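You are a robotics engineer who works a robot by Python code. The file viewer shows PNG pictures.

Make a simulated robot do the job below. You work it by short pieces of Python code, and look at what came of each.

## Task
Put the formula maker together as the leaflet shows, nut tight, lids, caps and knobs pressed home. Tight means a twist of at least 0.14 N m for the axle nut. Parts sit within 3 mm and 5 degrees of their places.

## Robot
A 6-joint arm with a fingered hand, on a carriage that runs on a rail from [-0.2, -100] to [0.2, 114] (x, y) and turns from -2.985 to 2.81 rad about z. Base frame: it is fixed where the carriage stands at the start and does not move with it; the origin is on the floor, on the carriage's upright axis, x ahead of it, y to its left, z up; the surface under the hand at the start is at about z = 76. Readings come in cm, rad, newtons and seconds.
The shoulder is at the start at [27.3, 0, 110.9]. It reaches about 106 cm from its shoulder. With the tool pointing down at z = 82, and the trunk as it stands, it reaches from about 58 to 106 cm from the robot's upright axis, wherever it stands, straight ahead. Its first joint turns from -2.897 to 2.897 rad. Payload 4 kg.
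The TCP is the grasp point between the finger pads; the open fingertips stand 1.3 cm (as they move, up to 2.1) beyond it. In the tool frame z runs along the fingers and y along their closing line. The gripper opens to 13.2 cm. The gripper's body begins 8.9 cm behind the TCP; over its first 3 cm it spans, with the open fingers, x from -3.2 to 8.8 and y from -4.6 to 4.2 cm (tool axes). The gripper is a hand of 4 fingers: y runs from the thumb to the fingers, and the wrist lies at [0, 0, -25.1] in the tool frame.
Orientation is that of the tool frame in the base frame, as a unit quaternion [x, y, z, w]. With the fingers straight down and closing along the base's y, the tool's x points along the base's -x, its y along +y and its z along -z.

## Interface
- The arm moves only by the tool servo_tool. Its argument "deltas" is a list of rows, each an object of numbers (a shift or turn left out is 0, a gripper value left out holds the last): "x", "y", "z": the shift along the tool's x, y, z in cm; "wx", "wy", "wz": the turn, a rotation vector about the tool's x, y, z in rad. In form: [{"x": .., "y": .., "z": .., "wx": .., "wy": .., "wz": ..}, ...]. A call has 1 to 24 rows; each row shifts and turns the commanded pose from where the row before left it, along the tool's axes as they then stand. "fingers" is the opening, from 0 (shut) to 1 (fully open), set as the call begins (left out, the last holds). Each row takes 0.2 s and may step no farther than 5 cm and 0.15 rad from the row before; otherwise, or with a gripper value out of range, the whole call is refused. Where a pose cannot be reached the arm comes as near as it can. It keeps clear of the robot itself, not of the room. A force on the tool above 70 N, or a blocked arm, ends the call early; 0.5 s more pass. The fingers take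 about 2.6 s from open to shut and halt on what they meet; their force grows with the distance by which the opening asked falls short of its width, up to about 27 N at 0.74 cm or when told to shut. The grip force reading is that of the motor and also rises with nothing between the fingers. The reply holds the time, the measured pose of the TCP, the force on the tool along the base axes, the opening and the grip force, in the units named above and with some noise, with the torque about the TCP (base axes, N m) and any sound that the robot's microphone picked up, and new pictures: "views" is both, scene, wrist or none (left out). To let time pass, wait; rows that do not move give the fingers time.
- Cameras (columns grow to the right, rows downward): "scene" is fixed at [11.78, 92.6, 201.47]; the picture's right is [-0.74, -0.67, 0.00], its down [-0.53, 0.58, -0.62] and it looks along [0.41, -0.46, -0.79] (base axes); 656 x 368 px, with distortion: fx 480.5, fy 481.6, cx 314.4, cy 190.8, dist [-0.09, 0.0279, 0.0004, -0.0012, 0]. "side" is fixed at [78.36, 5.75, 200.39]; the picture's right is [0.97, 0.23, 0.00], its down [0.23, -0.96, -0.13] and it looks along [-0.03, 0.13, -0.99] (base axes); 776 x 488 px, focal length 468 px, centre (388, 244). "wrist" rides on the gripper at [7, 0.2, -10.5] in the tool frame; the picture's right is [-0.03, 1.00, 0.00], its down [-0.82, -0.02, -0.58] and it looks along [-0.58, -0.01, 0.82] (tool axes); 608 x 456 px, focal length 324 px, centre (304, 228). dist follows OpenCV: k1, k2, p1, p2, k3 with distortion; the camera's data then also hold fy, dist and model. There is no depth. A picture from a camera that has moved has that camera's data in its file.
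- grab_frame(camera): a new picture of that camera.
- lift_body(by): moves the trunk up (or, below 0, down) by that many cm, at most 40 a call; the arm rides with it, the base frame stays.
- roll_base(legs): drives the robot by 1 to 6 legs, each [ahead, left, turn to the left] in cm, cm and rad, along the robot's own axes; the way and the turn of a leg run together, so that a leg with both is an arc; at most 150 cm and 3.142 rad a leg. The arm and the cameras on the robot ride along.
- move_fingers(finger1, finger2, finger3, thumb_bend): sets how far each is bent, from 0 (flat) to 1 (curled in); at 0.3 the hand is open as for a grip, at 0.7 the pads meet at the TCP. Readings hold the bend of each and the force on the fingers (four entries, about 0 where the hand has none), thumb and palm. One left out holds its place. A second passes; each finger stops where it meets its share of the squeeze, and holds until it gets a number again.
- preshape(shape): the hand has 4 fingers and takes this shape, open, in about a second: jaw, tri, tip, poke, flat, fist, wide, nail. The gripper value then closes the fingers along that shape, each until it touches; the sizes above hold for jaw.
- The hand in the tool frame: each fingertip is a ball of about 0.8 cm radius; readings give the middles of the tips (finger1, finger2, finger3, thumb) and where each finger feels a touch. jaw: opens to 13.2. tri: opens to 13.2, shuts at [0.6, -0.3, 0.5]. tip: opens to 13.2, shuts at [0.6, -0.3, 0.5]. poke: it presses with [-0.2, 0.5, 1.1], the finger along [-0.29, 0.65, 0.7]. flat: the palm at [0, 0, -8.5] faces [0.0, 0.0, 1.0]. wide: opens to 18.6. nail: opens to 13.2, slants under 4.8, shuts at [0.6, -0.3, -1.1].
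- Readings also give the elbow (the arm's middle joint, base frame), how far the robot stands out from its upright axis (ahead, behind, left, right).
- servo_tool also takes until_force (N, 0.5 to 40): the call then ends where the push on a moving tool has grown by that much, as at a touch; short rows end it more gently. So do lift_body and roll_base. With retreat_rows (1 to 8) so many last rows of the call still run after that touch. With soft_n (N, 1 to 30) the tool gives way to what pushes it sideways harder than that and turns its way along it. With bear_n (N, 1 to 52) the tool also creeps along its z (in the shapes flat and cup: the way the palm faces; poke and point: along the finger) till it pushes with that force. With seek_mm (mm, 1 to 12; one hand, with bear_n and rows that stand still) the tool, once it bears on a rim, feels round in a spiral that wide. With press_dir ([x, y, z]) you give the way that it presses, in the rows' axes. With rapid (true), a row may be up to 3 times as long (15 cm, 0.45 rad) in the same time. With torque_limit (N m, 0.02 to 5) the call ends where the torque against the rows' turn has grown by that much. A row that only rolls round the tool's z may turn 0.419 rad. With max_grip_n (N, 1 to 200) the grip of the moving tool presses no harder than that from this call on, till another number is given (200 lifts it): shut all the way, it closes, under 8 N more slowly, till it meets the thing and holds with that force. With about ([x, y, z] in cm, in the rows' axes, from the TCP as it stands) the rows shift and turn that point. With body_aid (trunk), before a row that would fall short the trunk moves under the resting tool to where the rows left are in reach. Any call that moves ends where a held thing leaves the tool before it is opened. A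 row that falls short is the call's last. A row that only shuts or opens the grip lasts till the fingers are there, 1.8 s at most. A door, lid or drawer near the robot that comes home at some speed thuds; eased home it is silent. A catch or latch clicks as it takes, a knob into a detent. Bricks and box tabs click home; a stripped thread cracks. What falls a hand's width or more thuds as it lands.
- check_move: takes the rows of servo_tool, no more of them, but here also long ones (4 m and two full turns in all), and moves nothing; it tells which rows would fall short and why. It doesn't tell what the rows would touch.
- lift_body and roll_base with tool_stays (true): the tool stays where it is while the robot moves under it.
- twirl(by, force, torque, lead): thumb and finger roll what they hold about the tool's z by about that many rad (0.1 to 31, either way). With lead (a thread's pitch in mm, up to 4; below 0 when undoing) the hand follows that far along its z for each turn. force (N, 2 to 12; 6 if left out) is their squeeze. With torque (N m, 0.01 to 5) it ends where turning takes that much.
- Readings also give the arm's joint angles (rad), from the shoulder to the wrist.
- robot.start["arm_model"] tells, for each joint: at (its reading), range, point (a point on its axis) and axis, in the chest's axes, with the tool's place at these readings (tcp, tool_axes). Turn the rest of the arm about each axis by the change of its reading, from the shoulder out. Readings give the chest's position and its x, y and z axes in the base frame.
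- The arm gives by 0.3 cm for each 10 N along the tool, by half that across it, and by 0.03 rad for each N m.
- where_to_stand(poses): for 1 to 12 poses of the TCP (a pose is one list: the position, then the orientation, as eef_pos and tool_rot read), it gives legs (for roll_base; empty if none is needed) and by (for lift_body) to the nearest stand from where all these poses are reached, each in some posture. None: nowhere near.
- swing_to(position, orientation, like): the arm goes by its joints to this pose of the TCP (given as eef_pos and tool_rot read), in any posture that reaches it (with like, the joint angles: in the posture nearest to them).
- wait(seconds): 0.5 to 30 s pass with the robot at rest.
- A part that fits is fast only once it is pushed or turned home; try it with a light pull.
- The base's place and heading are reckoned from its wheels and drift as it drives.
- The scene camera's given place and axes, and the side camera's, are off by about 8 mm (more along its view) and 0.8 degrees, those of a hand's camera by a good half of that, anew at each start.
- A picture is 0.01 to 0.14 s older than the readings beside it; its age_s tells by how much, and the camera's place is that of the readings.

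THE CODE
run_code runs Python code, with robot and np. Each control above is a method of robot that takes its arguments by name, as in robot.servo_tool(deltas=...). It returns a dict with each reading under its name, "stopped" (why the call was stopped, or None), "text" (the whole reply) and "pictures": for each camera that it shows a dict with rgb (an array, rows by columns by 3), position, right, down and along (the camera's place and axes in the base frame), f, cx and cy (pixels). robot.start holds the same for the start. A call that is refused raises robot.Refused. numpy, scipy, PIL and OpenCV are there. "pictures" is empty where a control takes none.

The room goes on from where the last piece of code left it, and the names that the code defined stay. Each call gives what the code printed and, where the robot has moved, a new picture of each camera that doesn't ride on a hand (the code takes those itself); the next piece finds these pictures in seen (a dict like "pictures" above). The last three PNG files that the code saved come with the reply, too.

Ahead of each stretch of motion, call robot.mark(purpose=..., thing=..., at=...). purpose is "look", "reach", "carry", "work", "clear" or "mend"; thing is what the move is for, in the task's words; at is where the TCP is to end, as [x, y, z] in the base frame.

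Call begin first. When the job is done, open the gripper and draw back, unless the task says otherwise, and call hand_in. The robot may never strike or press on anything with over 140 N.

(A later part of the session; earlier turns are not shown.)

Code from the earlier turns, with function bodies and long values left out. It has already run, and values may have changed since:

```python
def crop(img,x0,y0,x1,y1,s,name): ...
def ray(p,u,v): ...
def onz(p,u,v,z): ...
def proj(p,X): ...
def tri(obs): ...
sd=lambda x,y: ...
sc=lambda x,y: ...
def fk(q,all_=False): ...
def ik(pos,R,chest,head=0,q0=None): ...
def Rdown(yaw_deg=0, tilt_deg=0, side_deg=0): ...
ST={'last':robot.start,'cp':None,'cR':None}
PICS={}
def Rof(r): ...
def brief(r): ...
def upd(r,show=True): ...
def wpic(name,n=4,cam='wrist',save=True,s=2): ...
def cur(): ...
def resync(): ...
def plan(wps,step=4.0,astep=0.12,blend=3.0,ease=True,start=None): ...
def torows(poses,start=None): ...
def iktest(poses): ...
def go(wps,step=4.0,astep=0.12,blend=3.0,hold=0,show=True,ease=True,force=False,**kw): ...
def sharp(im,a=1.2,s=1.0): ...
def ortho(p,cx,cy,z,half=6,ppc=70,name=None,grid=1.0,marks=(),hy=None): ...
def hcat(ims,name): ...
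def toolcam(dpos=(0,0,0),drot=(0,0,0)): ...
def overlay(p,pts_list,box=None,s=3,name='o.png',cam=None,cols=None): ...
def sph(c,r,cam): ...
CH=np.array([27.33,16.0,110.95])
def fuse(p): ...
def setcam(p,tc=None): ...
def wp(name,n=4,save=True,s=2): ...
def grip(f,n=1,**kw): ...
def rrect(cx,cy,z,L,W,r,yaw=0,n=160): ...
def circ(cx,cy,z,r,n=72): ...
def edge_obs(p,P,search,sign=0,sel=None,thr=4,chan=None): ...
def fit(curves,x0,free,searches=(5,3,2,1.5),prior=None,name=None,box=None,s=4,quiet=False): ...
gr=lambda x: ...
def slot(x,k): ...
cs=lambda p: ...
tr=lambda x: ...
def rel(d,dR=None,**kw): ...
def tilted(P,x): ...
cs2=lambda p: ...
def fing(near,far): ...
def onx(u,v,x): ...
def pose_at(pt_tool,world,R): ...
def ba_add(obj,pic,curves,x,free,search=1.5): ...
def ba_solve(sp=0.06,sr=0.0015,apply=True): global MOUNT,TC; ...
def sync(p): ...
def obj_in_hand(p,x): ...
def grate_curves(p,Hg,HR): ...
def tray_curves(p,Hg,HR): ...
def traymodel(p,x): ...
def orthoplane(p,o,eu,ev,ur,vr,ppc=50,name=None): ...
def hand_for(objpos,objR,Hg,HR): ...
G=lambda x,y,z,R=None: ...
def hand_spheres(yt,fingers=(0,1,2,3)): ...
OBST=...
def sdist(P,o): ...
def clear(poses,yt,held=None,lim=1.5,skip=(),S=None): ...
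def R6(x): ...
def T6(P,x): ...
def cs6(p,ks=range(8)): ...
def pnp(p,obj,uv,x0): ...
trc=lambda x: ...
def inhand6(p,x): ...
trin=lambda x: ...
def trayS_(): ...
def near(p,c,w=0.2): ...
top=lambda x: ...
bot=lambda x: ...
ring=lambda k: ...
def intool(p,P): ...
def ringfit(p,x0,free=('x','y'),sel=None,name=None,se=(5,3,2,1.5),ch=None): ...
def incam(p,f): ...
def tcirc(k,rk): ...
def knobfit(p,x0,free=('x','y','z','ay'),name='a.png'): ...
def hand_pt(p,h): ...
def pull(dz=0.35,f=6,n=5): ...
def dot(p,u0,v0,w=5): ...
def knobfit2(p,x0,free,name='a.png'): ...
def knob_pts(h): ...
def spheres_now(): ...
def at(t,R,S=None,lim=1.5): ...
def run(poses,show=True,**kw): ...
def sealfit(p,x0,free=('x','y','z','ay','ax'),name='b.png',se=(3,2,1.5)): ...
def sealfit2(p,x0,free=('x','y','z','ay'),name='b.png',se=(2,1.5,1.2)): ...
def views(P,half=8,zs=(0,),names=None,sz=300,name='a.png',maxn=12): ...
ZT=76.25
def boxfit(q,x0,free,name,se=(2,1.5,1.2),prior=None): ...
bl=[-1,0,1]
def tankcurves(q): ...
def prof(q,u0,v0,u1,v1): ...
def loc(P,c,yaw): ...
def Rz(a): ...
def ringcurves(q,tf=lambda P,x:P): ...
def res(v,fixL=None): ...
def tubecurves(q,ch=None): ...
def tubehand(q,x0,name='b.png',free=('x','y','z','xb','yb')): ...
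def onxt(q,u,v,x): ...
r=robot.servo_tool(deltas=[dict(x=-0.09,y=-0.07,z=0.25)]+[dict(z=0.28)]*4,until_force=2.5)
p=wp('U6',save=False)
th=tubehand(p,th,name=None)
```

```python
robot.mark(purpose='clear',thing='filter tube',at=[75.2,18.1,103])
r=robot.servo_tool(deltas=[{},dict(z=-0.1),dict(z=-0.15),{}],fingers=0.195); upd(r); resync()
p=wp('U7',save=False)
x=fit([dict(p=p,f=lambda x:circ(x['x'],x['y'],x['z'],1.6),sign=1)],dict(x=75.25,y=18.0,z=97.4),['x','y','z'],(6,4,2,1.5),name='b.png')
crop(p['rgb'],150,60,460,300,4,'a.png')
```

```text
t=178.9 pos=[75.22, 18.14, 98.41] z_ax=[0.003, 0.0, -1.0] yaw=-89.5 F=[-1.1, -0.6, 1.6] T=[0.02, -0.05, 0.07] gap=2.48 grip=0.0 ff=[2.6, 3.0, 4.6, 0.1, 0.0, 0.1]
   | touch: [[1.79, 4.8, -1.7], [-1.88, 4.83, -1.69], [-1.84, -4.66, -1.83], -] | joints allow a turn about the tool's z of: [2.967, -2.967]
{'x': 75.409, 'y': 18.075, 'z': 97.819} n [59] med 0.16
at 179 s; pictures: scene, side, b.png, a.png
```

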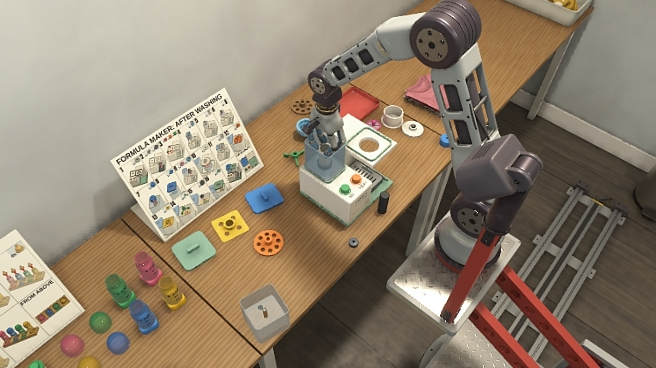

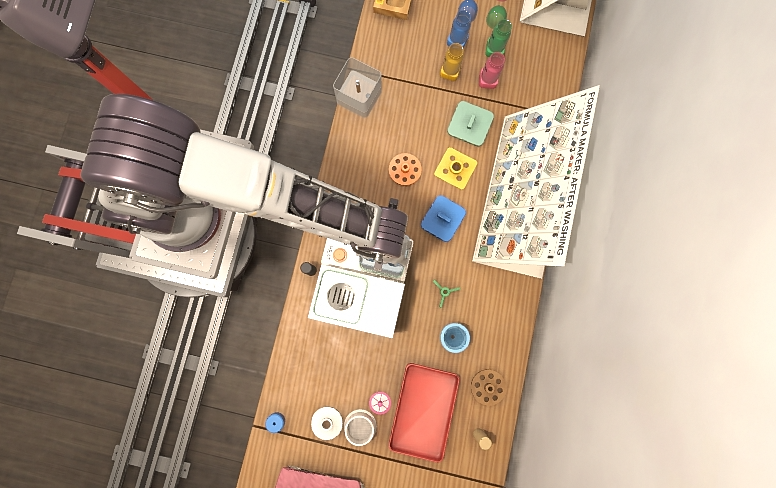

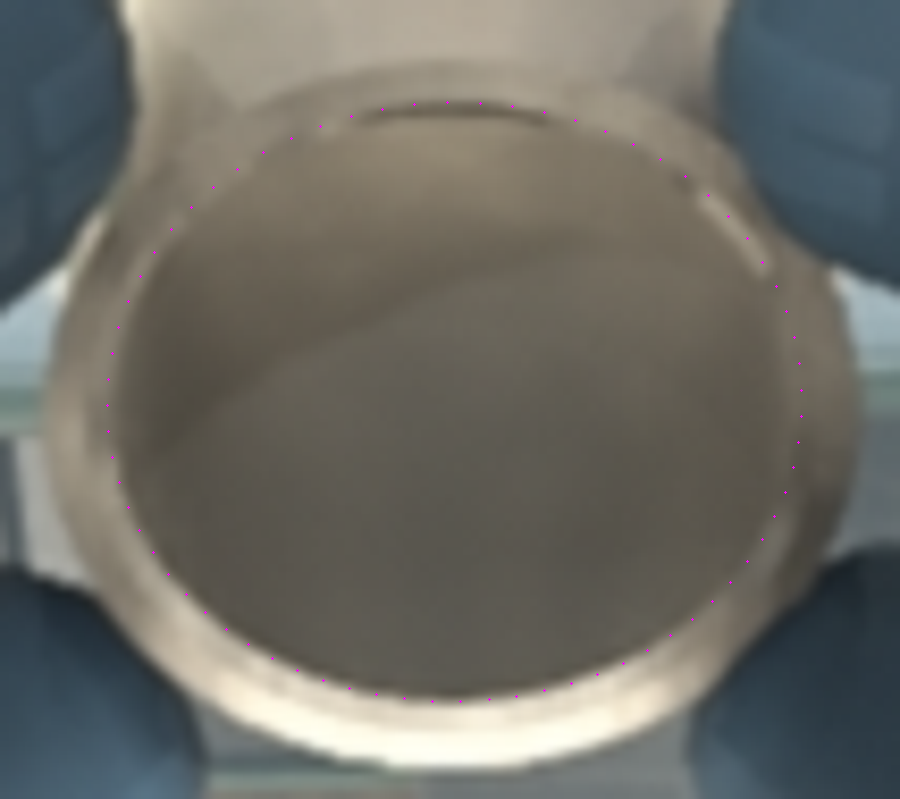

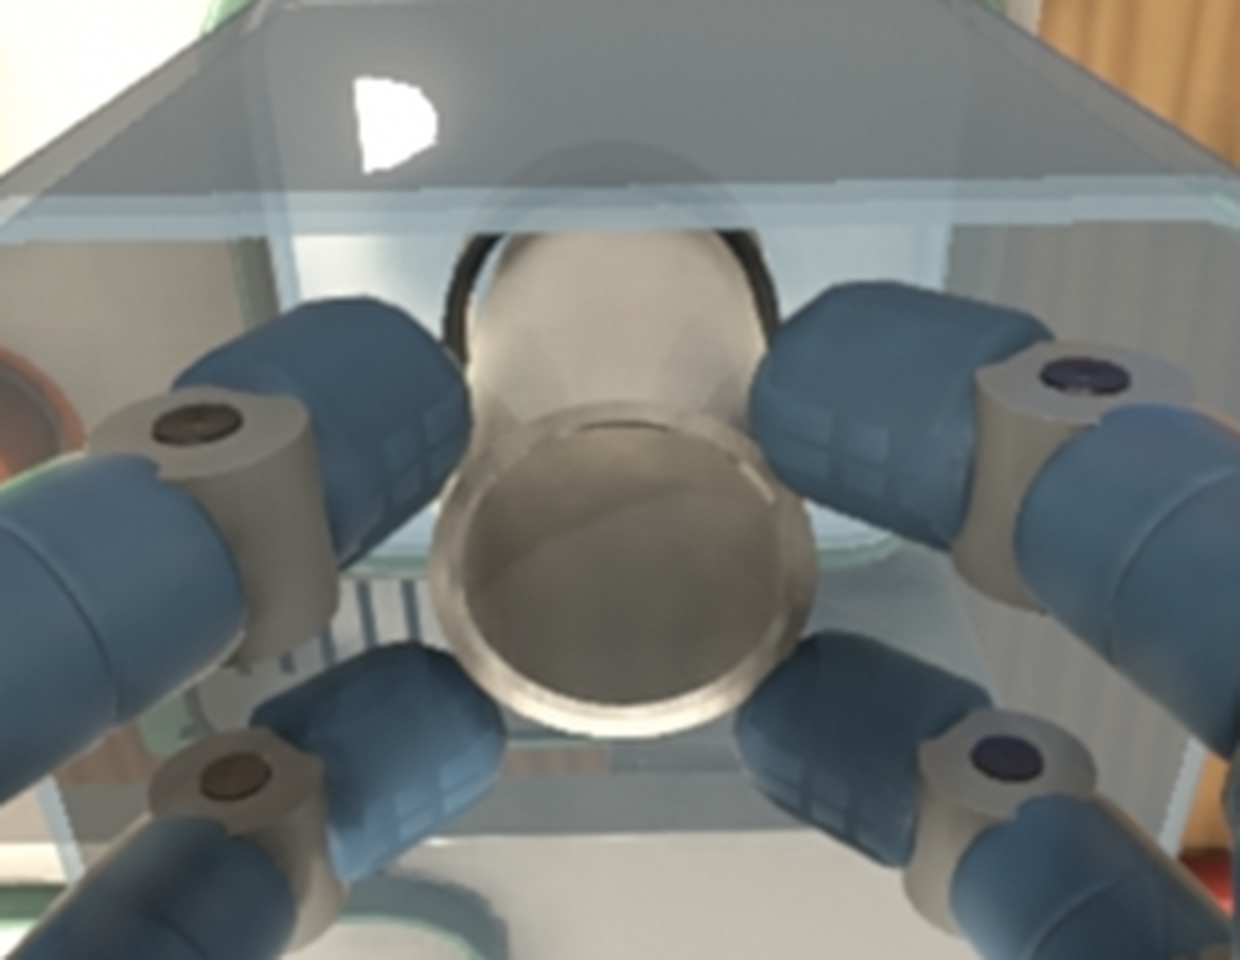

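```python
r=robot.servo_tool(deltas=[{},dict(z=-0.15),dict(z=-0.45),dict(z=-0.8)],fingers=0.168); upd(r); resync()
print(r['fingertips'])
p=wp('U8',save=False)
x=fit([dict(p=p,f=lambda x:circ(x['x'],x['y'],x['z'],1.6),sign=1)],dict(x=75.3,y=18.0,z=97.6),['x','y','z'],(6,4,2,1.5),name=None)
overlay(p,[rrect(75.27,18.0,100.1,10.03,8.58,1.3),circ(75.3,18.0,97.6,1.95)],(120,50,490,330),3.5,'a.png')
```

```text
t=180.3 pos=[75.34, 18.04, 99.72] z_ax=[0.003, -0.003, -1.0] yaw=-89.7 F=[0.5, 0.0, -0.3] T=[0.01, 0.0, 0.0] gap=2.15 grip=0.0 ff=[0.0, 0.0, 0.1, 0.1, 0.1, 0.0]
   | joints allow a turn about the tool's z of: [2.967, -2.967]
[[1.83, 1.88, 0.5], [-1.83, 1.84, 0.53], [-1.78, -2.02, 0.49], [1.79, -1.93, 0.57]]
{'x': 75.285, 'y': 17.951, 'z': 97.631} n [42] med 0.08
at 180 s; pictures: scene, side, a.png
```

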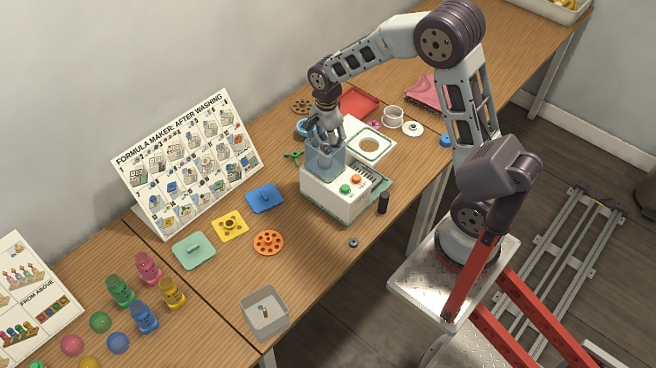

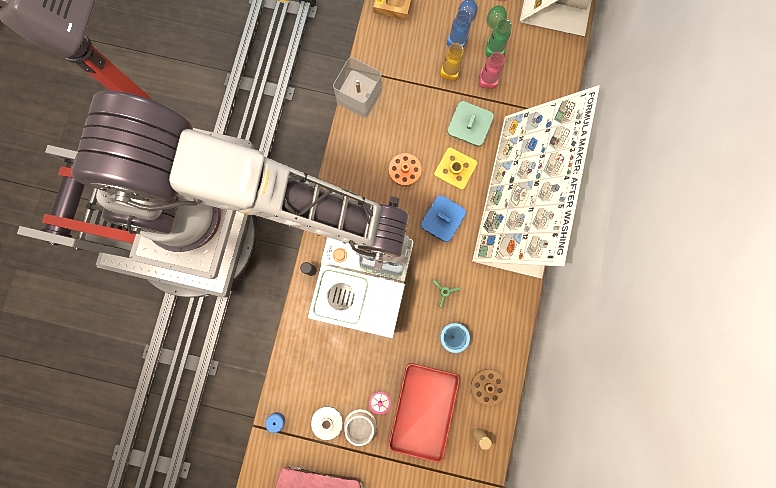

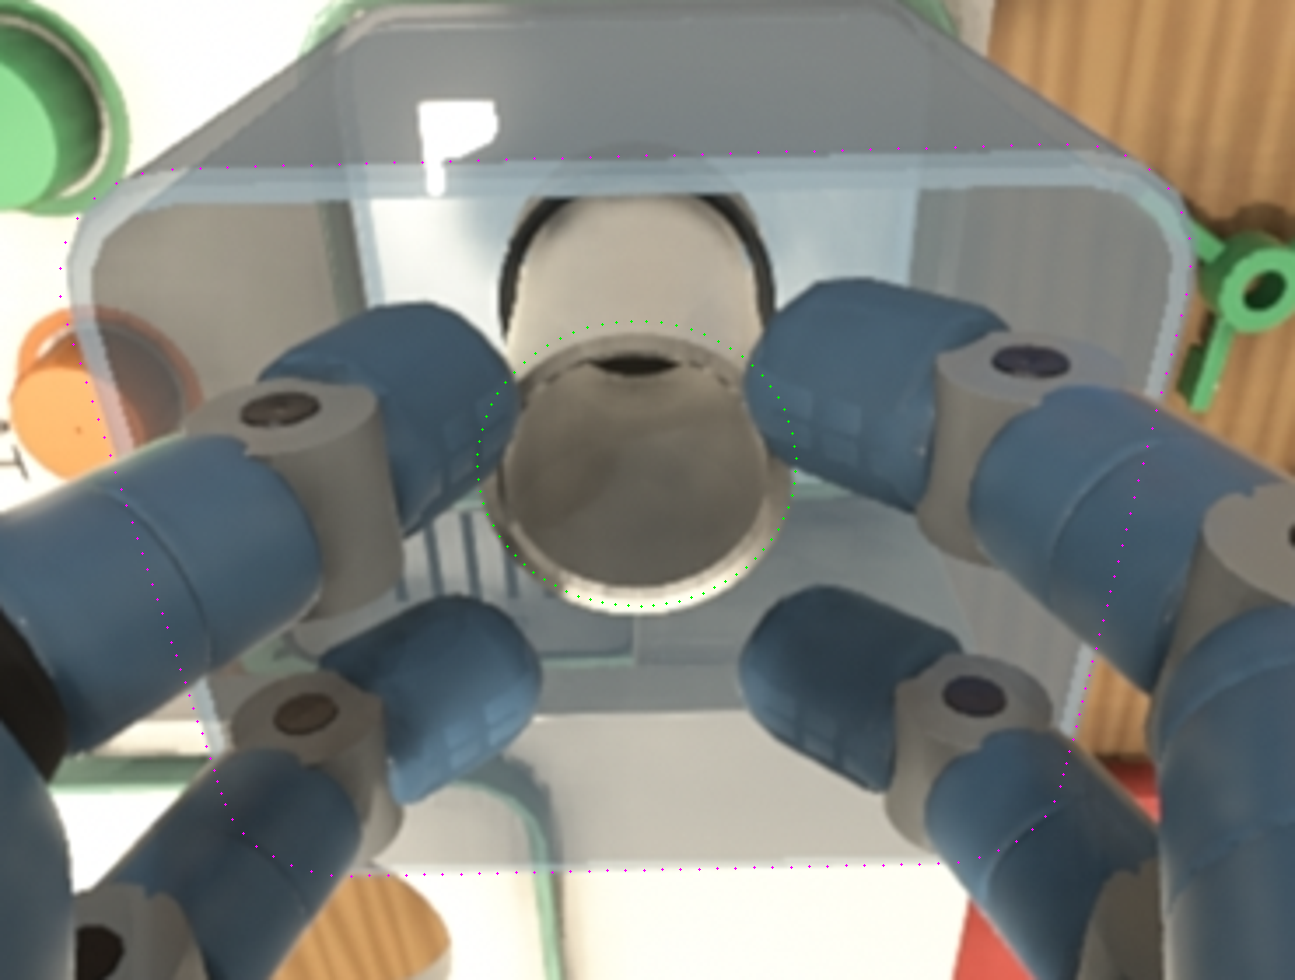

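```python
views((57.2,11,82),half=6,sz=260,names=[k for k in PICS if k[0] in 'wLgtmkosTU' or k in('SC','SD')])
```

```text
41
at 180 s; pictures: a.png
```

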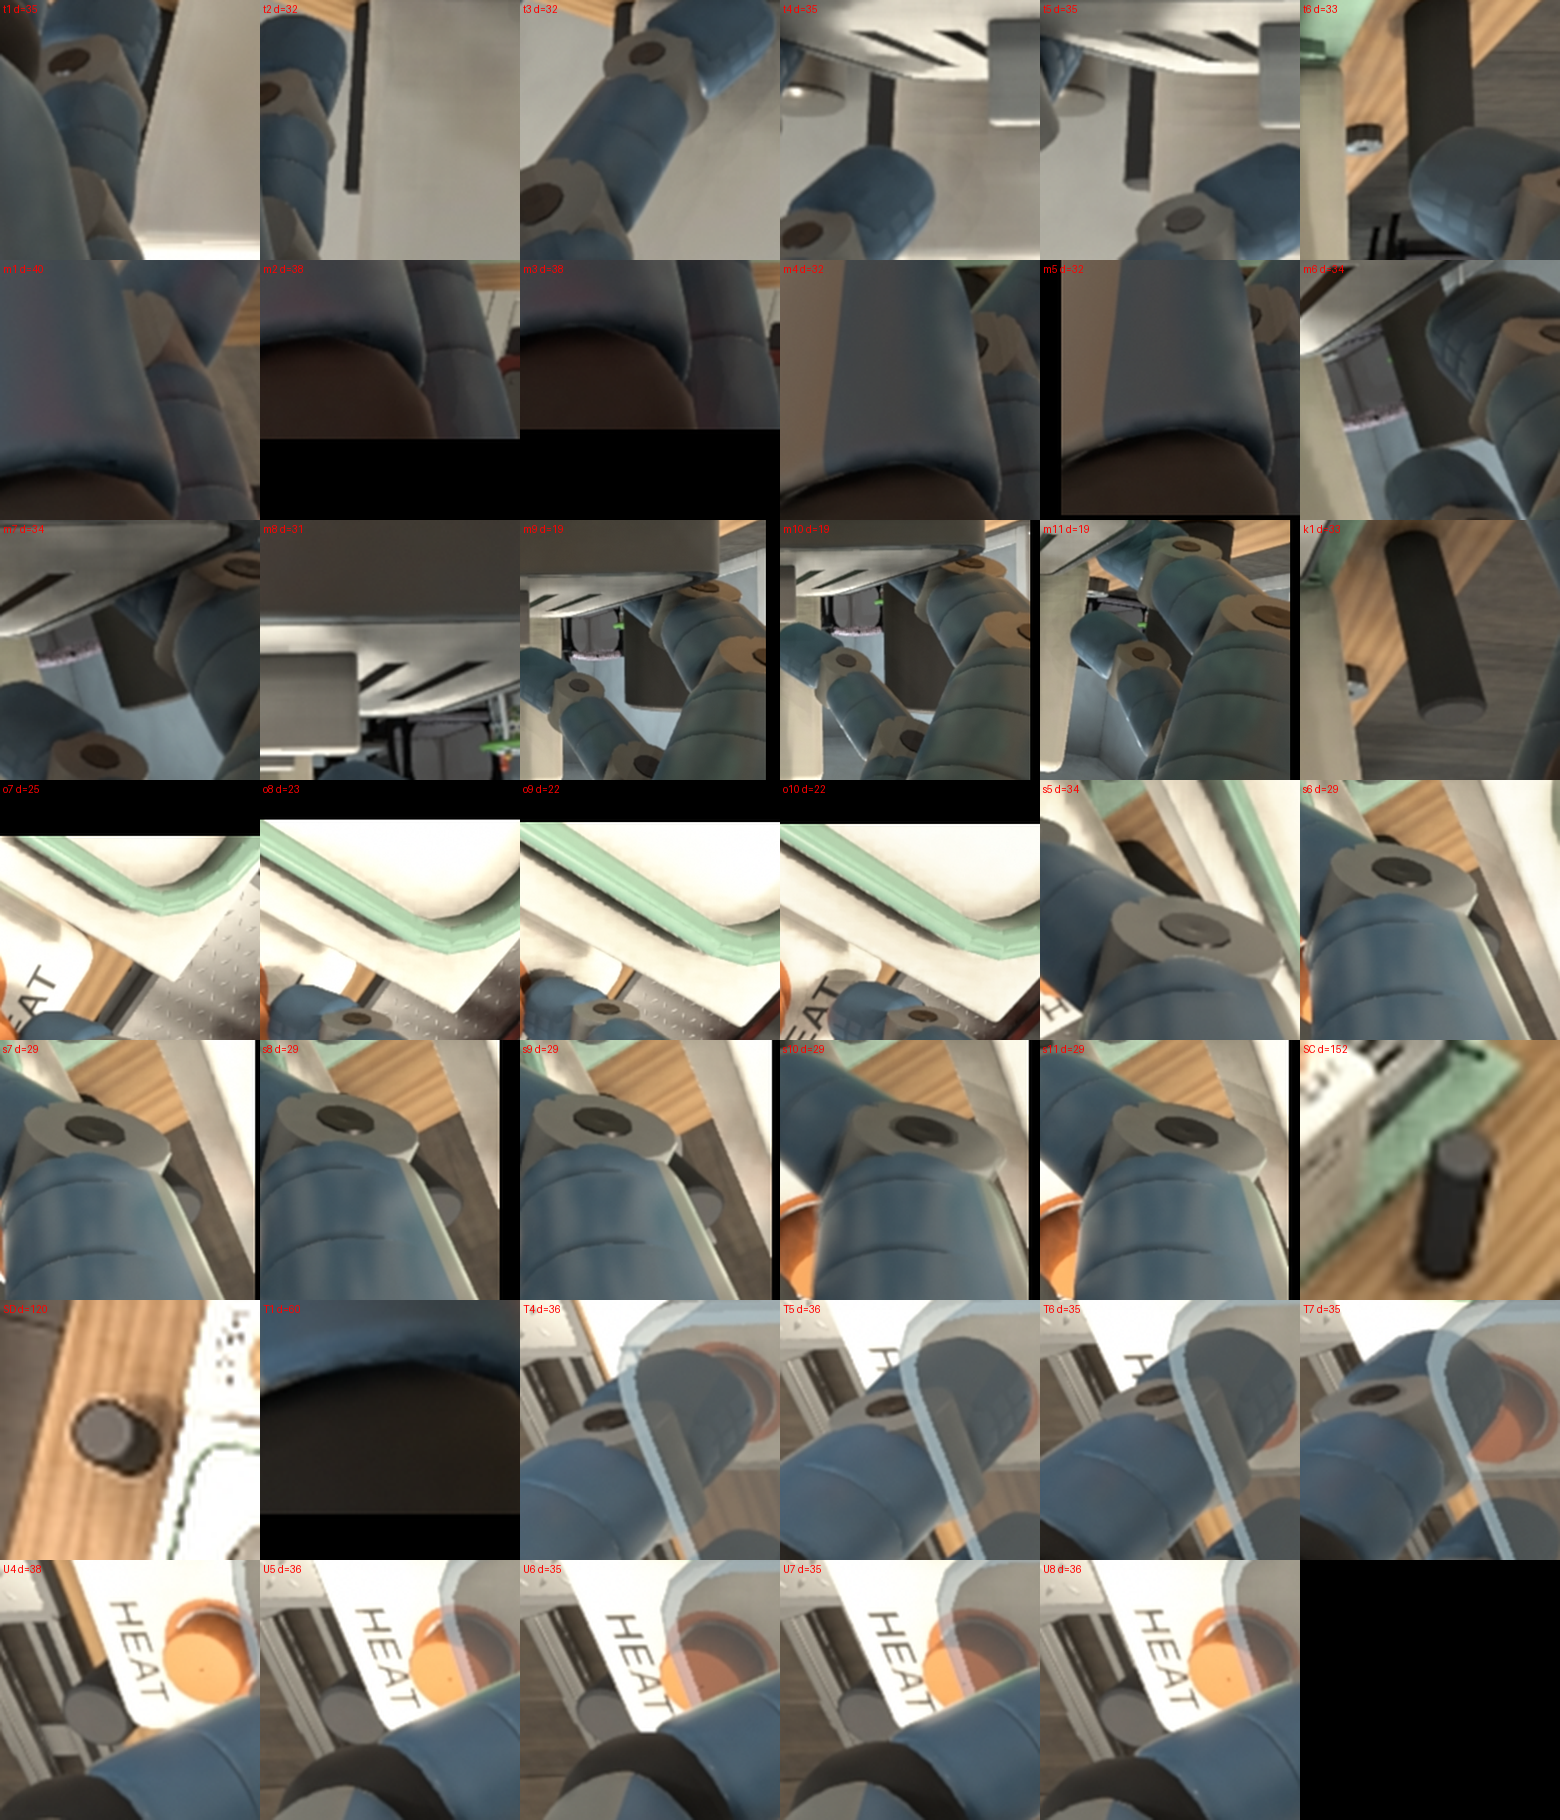

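```python
def showfit(names,curves,P,half=5,sz=520,name='a.png'):
    ims=[]
    for k in names:
        q=PICS[k]; z=(np.array(P)-q['position'])@q['along']; uv=proj(q,np.array([P]))[0]; r=int(q['f']*half/z)+1
        u,v=int(uv[0]),int(uv[1])
        ims.append(overlay(q,curves,(u-r,v-r,u+r,v+r),sz/(2*r),None))
    hcat(ims,name)
print(['T' in PICS[k] for k in('k1','U4','m10')])
k1=PICS['k1'];U4=PICS['U4'];U5=PICS['U5']
fc=lambda x:circ(x['x'],x['y'],x['z'],x['r']); fb=lambda x:circ(x['x'],x['y'],ZT,x['r'])
showfit(['k1','U4','m10'],[circ(57.3,11,84.0,1.35),circ(57.3,11,ZT,1.35)],(57.3,11,81),6,560)
```

```text
[True, True, True]
at 180 s; pictures: a.png
```

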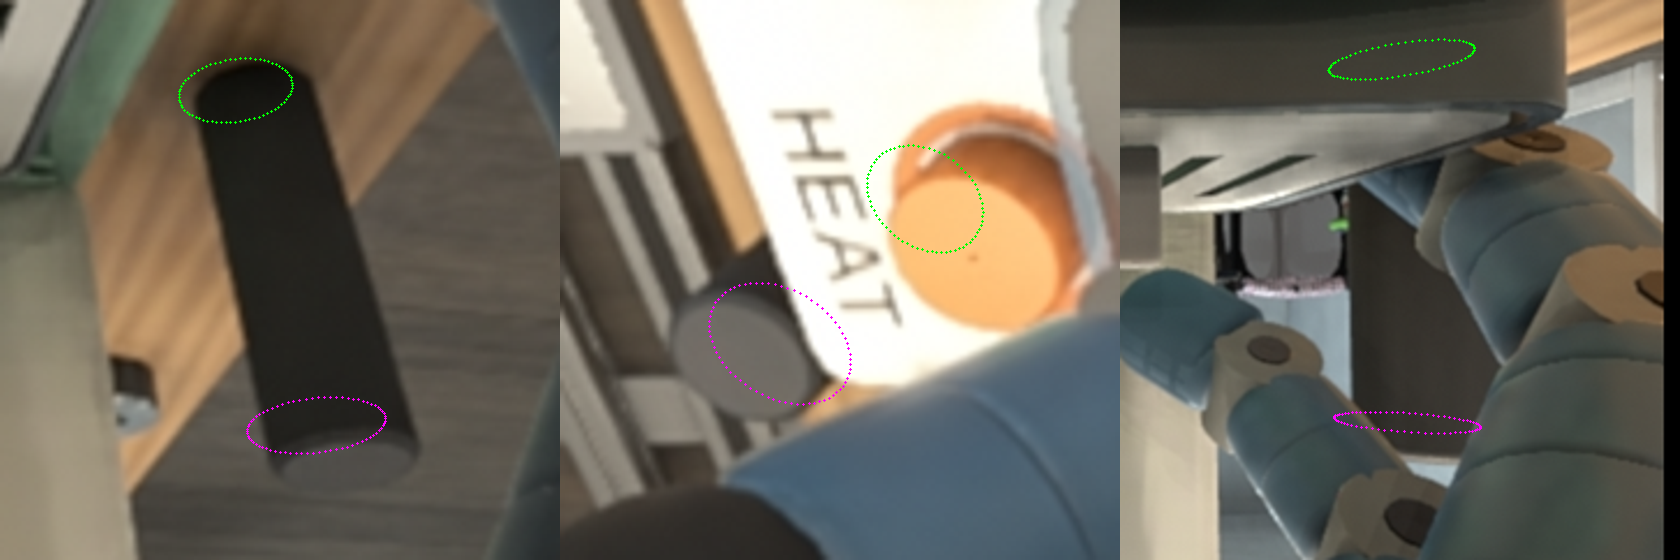

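```python
ff=fit([dict(p=k1,f=fc,sign=0,sel=near(k1,-1,-0.1),thr=1),dict(p=k1,f=fb,sign=1,sel=near(k1,1,0.0),thr=2),dict(p=U4,f=fc,sign=0,sel=near(U4,-1,0.0),thr=2),dict(p=U5,f=fc,sign=0,sel=near(U5,-1,0.0),thr=2)],dict(x=56.9,y=10.8,z=84.55,r=1.42),['x','y','z','r'],(3,2,1.5))
showfit(['k1','U4','m10'],[fc(ff),fb(ff)],(57.3,11,81),6,560)
F0=np.array([ff['x'],ff['y'],ff['z']])
q0=np.array(ST['last']['joint angles']); ch=np.array(ST['last']['chest position'])
for yaw in (30,15,0,-15,-30,-60,-90):
    for nm,px in (('near',1.82),('V',0),('far',-1.82)):
        t,R=pose_at((px,0,-0.1),F0,Rdown(yaw)); q,e=ik(t,R,ch,0,q0)
        print(yaw,nm,np.round(t,1),'ik',round(e,2),'q4',round(q[3],2),end=' '); at(t,R,S=hand_spheres(2.6),lim=2.0)
```

```text
{'x': 56.797, 'y': 11.131, 'z': 84.648, 'r': 1.401} n [23, 36, 27, 28] med 0.23
30 near [58.4 12.  84.5] ik 0.0 q4 2.55 {'body': (0.81, [-1.8, -2.6, 0.5]), 'head': (-1.07, [-1.5, -2.9, -10.3]), 'seat': (-0.23, [-1.5, -2.9, -10.3]), 'filter': (0.39, [1.8, -2.6, 0.5])}
30 V [56.8 11.1 84.5] ik 0.55 q4 2.57 {'body': (1.97, [-1.8, -2.6, 0.5]), 'head': (0.5, [-1.5, -2.9, -10.3]), 'seat': (1.32, [-1.5, -2.9, -10.3]), 'filter': (0.92, [-1.8, -2.6, 0.5])}
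30 far [55.2 10.2 84.5] ik 1.41 q4 2.57 {'filter': (0.39, [-1.8, -2.6, 0.5])}
15 near [58.6 11.6 84.5] ik 0.0 q4 2.54 {'body': (0.38, [-1.8, 2.6, 0.5]), 'head': (-0.7, [-1.5, -2.9, -10.3]), 'seat': (0.13, [-1.5, -2.9, -10.3]), 'filter': (0.43, [1.8, -2.6, 0.5])}
15 V [56.8 11.1 84.5] ik 0.55 q4 2.57 {'head': (0.92, [-3.5, 0.0, -9.5]), 'seat': (1.78, [-3.5, 0.0, -11.0]), 'filter': (0.92, [-1.8, -2.6, 0.5])}
15 far [55.  10.7 84.5] ik 1.58 q4 2.57 {'filter': (0.43, [-1.8, -2.6, 0.5])}
0 near [58.6 11.1 84.5] ik 0.0 q4 2.54 {'body': (-0.7, [-1.8, 5.2, -4.7]), 'head': (-1.02, [-3.5, 0.0, -9.5]), 'seat': (-0.22, [-3.5, 0.0, -11.0]), 'filter': (0.48, [1.8, -2.6, 0.5]), 'ok': (1.92, [-1.8, 4.5, -6.1])}
0 V [56.8 11.1 84.5] ik 0.55 q4 2.57 {'body': (1.11, [-1.8, 5.2, -4.7]), 'head': (0.8, [-3.5, 0.0, -9.5]), 'seat': (1.6, [-3.5, 0.0, -11.0]), 'filter': (0.94, [-1.8, -2.6, 0.5])}
0 far [55.  11.1 84.5] ik 1.67 q4 2.57 {'filter': (0.48, [-1.8, -2.6, 0.5])}
-15 near [58.6 10.7 84.5] ik 0.0 q4 2.54 {'body': (-1.81, [-1.8, 4.8, -3.6]), 'head': (-0.84, [-3.5, 0.0, -9.5]), 'seat': (-0.04, [-3.5, 0.0, -11.0]), 'filter': (0.54, [1.8, -2.6, 0.5]), 'ok': (0.76, [-1.8, 5.2, -4.7])}
-15 V [56.8 11.1 84.5] ik 0.55 q4 2.57 {'body': (-0.17, [-1.8, 5.2, -4.7]), 'head': (0.92, [-3.5, 0.0, -9.5]), 'seat': (1.72, [-3.5, 0.0, -11.0]), 'filter': (0.97, [-1.8, -2.6, 0.5])}
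-15 far [55.  11.6 84.5] ik 1.68 q4 2.57 {'body': (1.58, [-1.8, 5.2, -4.7]), 'filter': (0.54, [-1.8, -2.6, 0.5])}
-30 near [58.4 10.2 84.5] ik 0.0 q4 2.54 {'body': (-2.06, [-1.8, 4.8, -3.6]), 'head': (-1.07, [-1.5, 2.9, -10.3]), 'seat': (-0.16, [-1.5, 2.9, -10.3]), 'filter': (0.6, [1.8, -2.6, 0.5]), 'ok': (0.53, [-1.8, 5.2, -4.7])}
-30 V [56.8 11.1 84.5] ik 0.55 q4 2.57 {'body': (-1.05, [-1.8, 4.8, -3.6]), 'head': (0.58, [-1.5, 2.9, -10.3]), 'seat': (1.62, [-1.5, 2.9, -10.3]), 'filter': (1.02, [-1.8, -2.6, 0.5]), 'ok': (1.53, [-1.8, 5.2, -4.7])}
-30 far [55.2 12.  84.5] ik 1.61 q4 2.57 {'body': (0.33, [-1.8, 5.2, -4.7]), 'filter': (0.6, [-1.8, -2.6, 0.5])}
-60 near [57.7  9.6 84.5] ik 0.0 q4 2.56 {'body': (-1.27, [1.8, 4.8, -3.6]), 'head': (-0.92, [-1.5, 2.9, -10.3]), 'seat': (-0.08, [-1.5, 2.9, -10.3]), 'filter': (0.5, [1.8, 2.6, 0.5]), 'ok': (1.6, [1.8, 5.2, -4.7])}
-60 V [56.8 11.1 84.5] ik 0.55 q4 2.57 {'body': (-0.92, [-1.8, 5.2, -4.7]), 'head': (-0.01, [-1.5, 2.9, -10.3]), 'seat': (0.81, [-1.5, 2.9, -10.3]), 'filter': (0.95, [-1.8, 2.6, 0.5]), 'ok': (1.98, [-1.8, 5.2, -4.7])}
-60 far [55.9 12.7 84.5] ik 1.25 q4 2.57 {'body': (-1.25, [-1.8, 4.8, -3.6]), 'head': (0.96, [-1.5, 2.9, -10.3]), 'seat': (1.97, [-1.5, 2.9, -10.3]), 'filter': (0.5, [-1.8, 2.6, 0.5]), 'ok': (1.6, [-1.8, 5.2, -4.7])}
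-90 near [56.8  9.3 84.5] ik 0.34 q4 2.57 {'body': (0.1, [1.8, 5.2, -4.7]), 'head': (0.35, [-1.5, 2.9, -10.3]), 'seat': (1.17, [-1.5, 2.9, -10.3]), 'filter': (0.4, [1.8, 2.6, 0.5])}
-90 V [56.8 11.1 84.5] ik 0.55 q4 2.57 {'body': (-1.7, [1.8, 4.8, -3.6]), 'head': (0.35, [-1.5, 2.9, -10.3]), 'seat': (1.17, [-1.5, 2.9, -10.3]), 'filter': (0.92, [-1.8, 2.6, 0.5]), 'ok': (1.53, [1.8, 5.2, -4.7])}
-90 far [56.8 13.  84.5] ik 0.7 q4 2.57 {'body': (-1.91, [1.8, 4.8, -3.6]), 'head': (0.35, [-1.5, 2.9, -10.3]), 'seat': (1.17, [-1.5, 2.9, -10.3]), 'filter': (0.4, [-1.8, 2.6, 0.5]), 'ok': (0.53, [1.8, 5.2, -4.7])}
at 180 s; pictures: a.png
```

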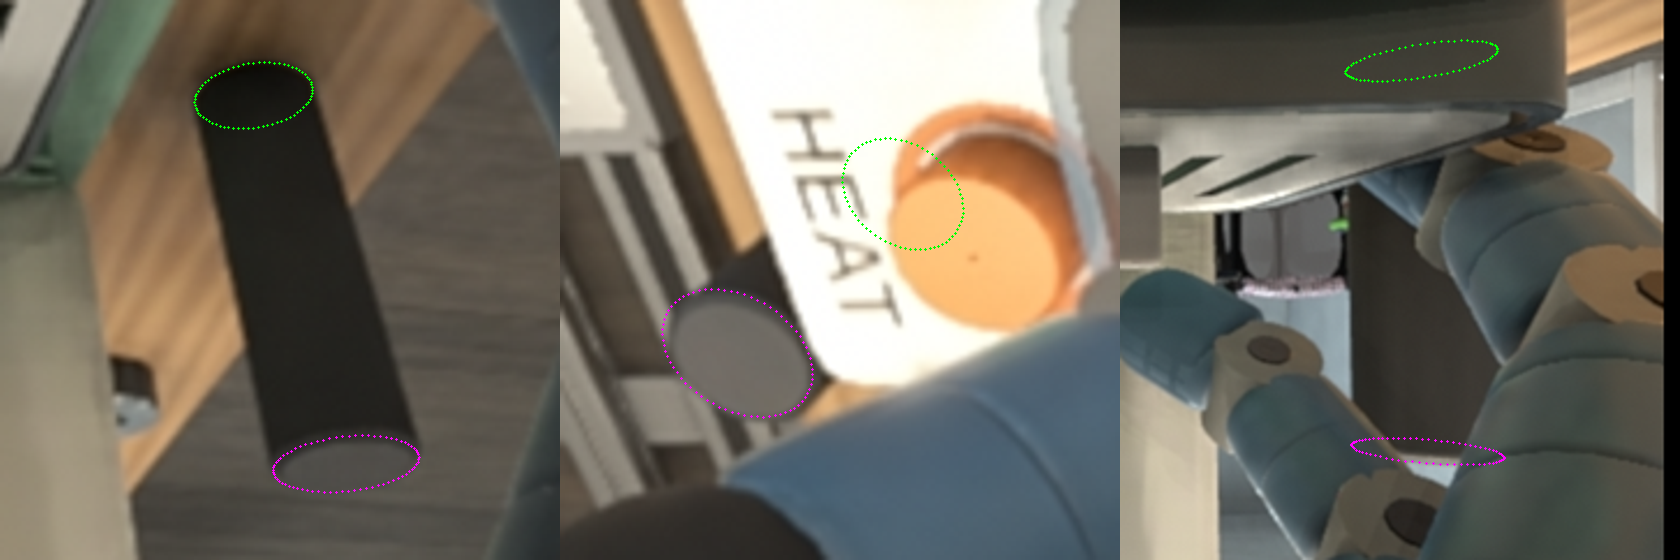

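```python
OBST['filter']=('c',(56.8,11.13),1.42,84.65); OBST['tank']=('b',(70.2,80.3),(13.7,22.3),(89.1,100.1))
sync(p); t0,R0=cur()
r=go([(t0+[0,0,3.8],None)],step=2.2,ease=False)
robot.mark(purpose='reach',thing='black filter',at=[56.8,11.1,84.5])
r=robot.roll_base(legs=[[0,8.5,0]],tool_stays=True); upd(r); resync()
print(r['robot x, y, heading'],r['chest position'])
R=Rdown(12)
W=[((66,16,104.5),Rdown(-50)),((55.6,10.6,103),R),((55.8,10.8,93),R),((56.3,11.0,88.3),R)]
P=plan(W,step=[4,4,4,2.5],astep=0.145,blend=[4,4,2]); clear(P,2.9,lim=3); print(iktest(P)[0],iktest(P)[1][:,3].max())
```

```text
t=181.1 pos=[75.27, 18.18, 103.43] z_ax=[0.003, -0.003, -1.0] yaw=-89.7 F=[-0.2, 0.1, 0.1] T=[-0.02, 0.02, -0.02] gap=2.13 grip=0.1 ff=[0.0, 0.0, 0.1, 0.0, 0.0, 0.0]
   | joints allow a turn about the tool's z of: [2.967, -2.967]
t=183.3 pos=[75.21, 18.0, 103.45] z_ax=[0.003, 0.0, -1.0] yaw=-89.7 F=[-0.7, 0.6, -0.2] T=[-0.03, -0.02, 0.02] gap=2.13 grip=0.0 ff=[0.0, 0.1, 0.0, 0.1, 0.0, 0.0]
[0.13, 24.44, -0.008] [27.21, 24.52, 111.01]
clearance 18 rows {'tank': (2.1, 0, [1.8, -2.9, 0.5]), 'head': (1.7, 17, [-1.8, -5.3, -4.7]), 'seat': (2.64, 17, [-1.8, -4.6, -6.1]), 'body': (2.54, 17, [-1.8, 2.9, 0.5]), 'filter': (2.79, 17, [-1.8, 2.9, 0.5])}
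2.6380266518698887e-10 2.5266773351143335
at 183 s; pictures: scene, side
```

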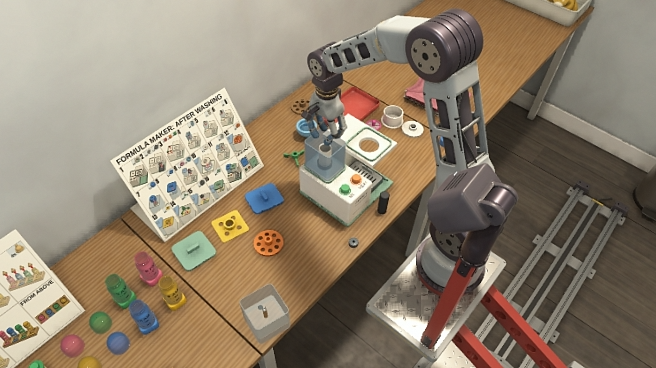

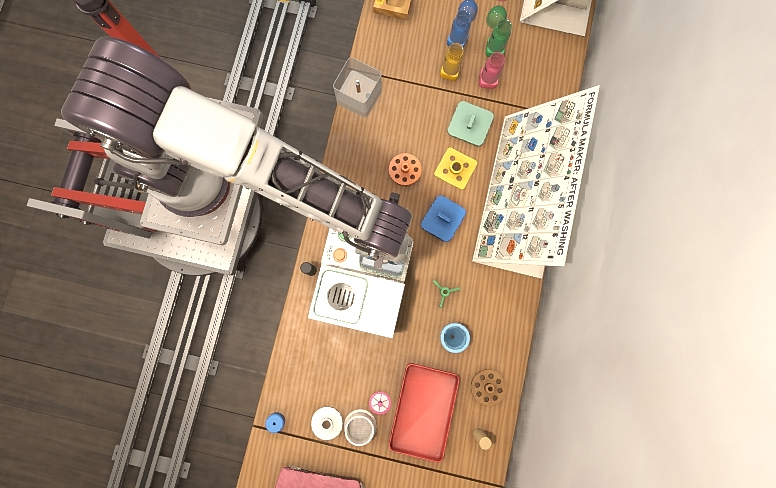

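```python
p=wp('V1',save=False)
ML=[rrect(75.25,18.0,100.1,10.03,8.58,1.3),circ(75.27,17.97,97.5,1.6),circ(64.8,20.95,90.85,1.2),circ(64.8,15.75,90.85,1.2),circ(56.8,11.13,84.65,1.42),rrect(68.15,6.05,95.9,10.9,10.9,1.6)]
a=overlay(p,ML,(60,0,480,400),2,None); b=overlay(PICS['U4'],ML,(60,0,480,400),2,None); hcat([a,b],'a.png')
for q in (p,PICS['U4'],PICS['U5'],PICS['U8']):
    x=fit([dict(p=q,f=lambda x:circ(x['x'],x['y'],90.85,x['r']),sign=1,chan=[1,0,1],sel=near(q,-1,0.1),thr=3)],dict(x=64.8,y=20.95,r=1.2),['x','y'],(4,3,2))
print(r['chest axes'])
```

```text
{'x': 64.699, 'y': 21.4} n [10] med 0.28
{'x': 64.924, 'y': 20.848} n [31] med 0.3
{'x': 64.991, 'y': 20.915} n [33] med 0.28
{'x': 64.969, 'y': 20.823} n [33] med 0.23
[[1.0, 0.0001, 0.0], [-0.0001, 1.0, -0.0001], [0.0, 0.0001, 1.0]]
at 183 s; pictures: a.png
```

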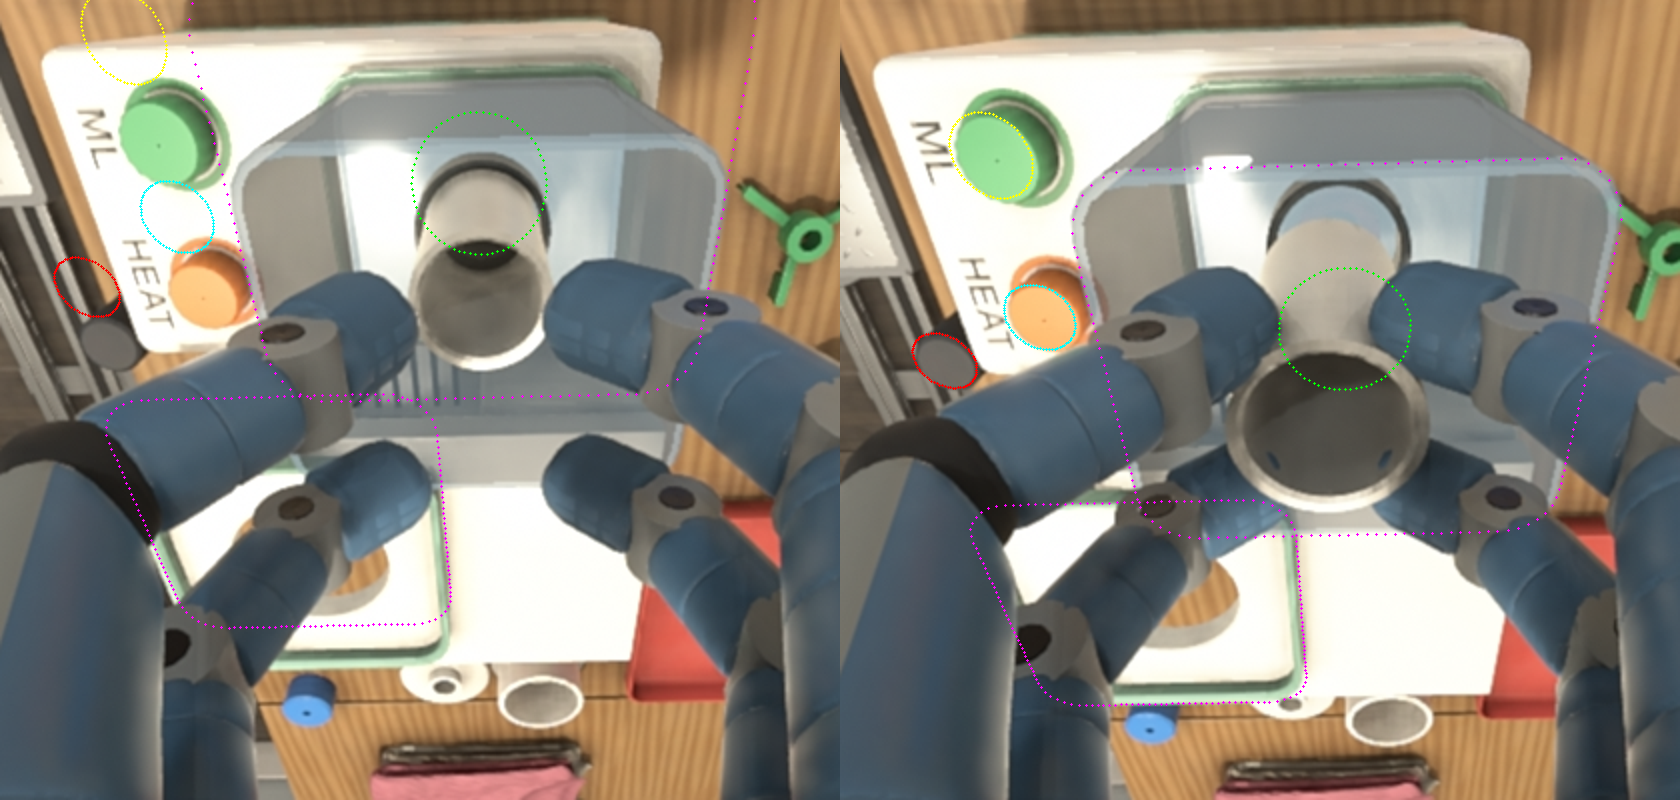

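```python
CH_old=CH.copy(); CH=CH_old+np.array([-0.14,8.56,0.01])
p=wp('V1',save=False)
def marks(q):
    a=fit([dict(p=q,f=lambda x:circ(x['x'],x['y'],90.85,x['r']),sign=1,chan=[1,0,1],sel=near(q,-1,0.1),thr=3)],dict(x=64.9,y=20.9,r=1.2),['x','y'],(4,3,2),quiet=True)
    b=fit([dict(p=q,f=lambda x:rrect(x['x'],x['y'],x['z'],10.03,8.58,1.3,x['yaw']),sign=-1,chan=bl,thr=3,sel=near(q,1,-0.3))],dict(x=75.25,y=18.0,z=100.1,yaw=0),['x','y','yaw'],(3,2,1.5),quiet=True)
    return np.round([a['x'],a['y'],b['x'],b['y'],b['yaw']],2)
for q in (p,PICS['U4'],PICS['U5'],PICS['U8']): print(marks(q),q['T'])
a=overlay(p,ML,(60,0,480,400),3,'a.png')
```

```text
[64.82 20.89 75.21 18.04 -0.45] [ 75.21  17.94 103.48]
[64.92 20.85 75.23 18.04 -0.01] [ 74.73  18.08 101.82]
[64.99 20.91 75.27 18.08 -0.05] [75.17 18.21 99.44]
[64.97 20.82 75.31 17.98 -0.37] [75.27 17.98 99.7 ]
at 183 s; pictures: a.png
```

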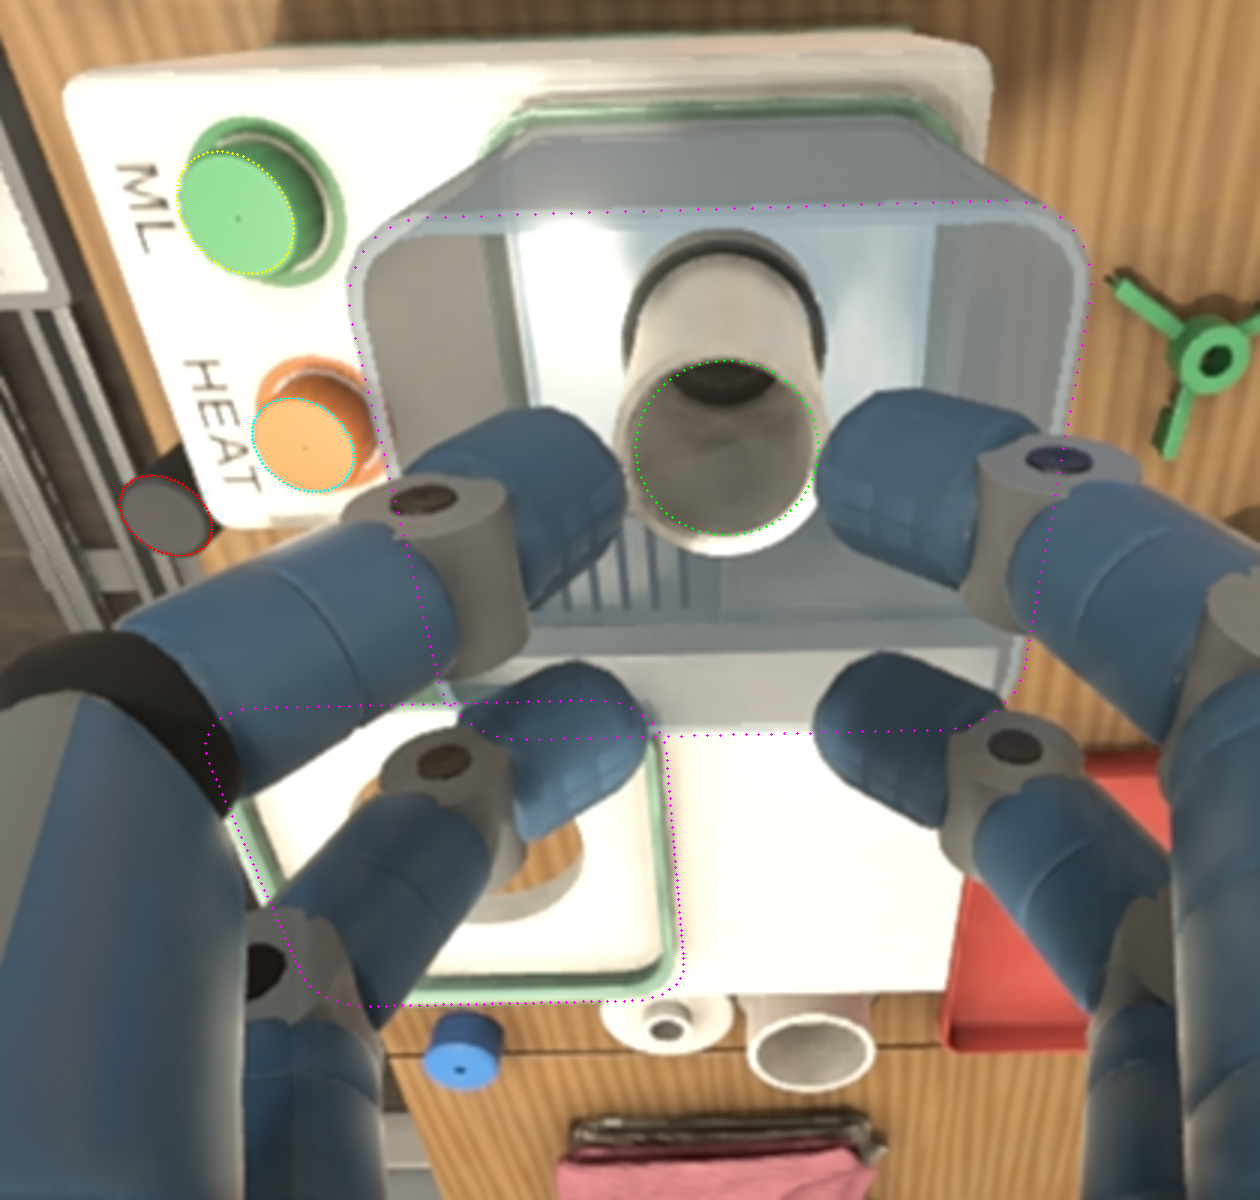

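```python
sync(p)
W=[((66,16,104.5),Rdown(-50)),((55.6,10.6,103),R),((55.8,10.8,93),R),((56.3,11.0,88.3),R)]
r=go(W,step=[4,4,4,2.5],astep=0.145,blend=[4,4,2],fingers=0.24)
p=wp('F1')
f2=fit([dict(p=p,f=fc,sign=0,sel=near(p,-1,-0.1),thr=1),dict(p=p,f=fb,sign=1,sel=near(p,1,0.0),thr=2)],ff,['x','y','z'],(4,3,2,1.5),name='b.png')
```

```text
t=187.4 pos=[56.48, 11.06, 88.36] z_ax=[0.004, 0.0, -1.0] yaw=11.8 F=[-0.4, -0.9, -0.4] T=[0.01, -0.01, -0.01] gap=3.06 grip=0.1 ff=[0.0, 0.1, 0.1, 0.0, 0.0, 0.0]
   | joints allow a turn about the tool's z of: [5.236, -0.698]
{'x': 56.828, 'y': 11.145, 'z': 84.685} n [38, 35] med 0.17
at 187 s; pictures: scene, side, F1.png, b.png
```

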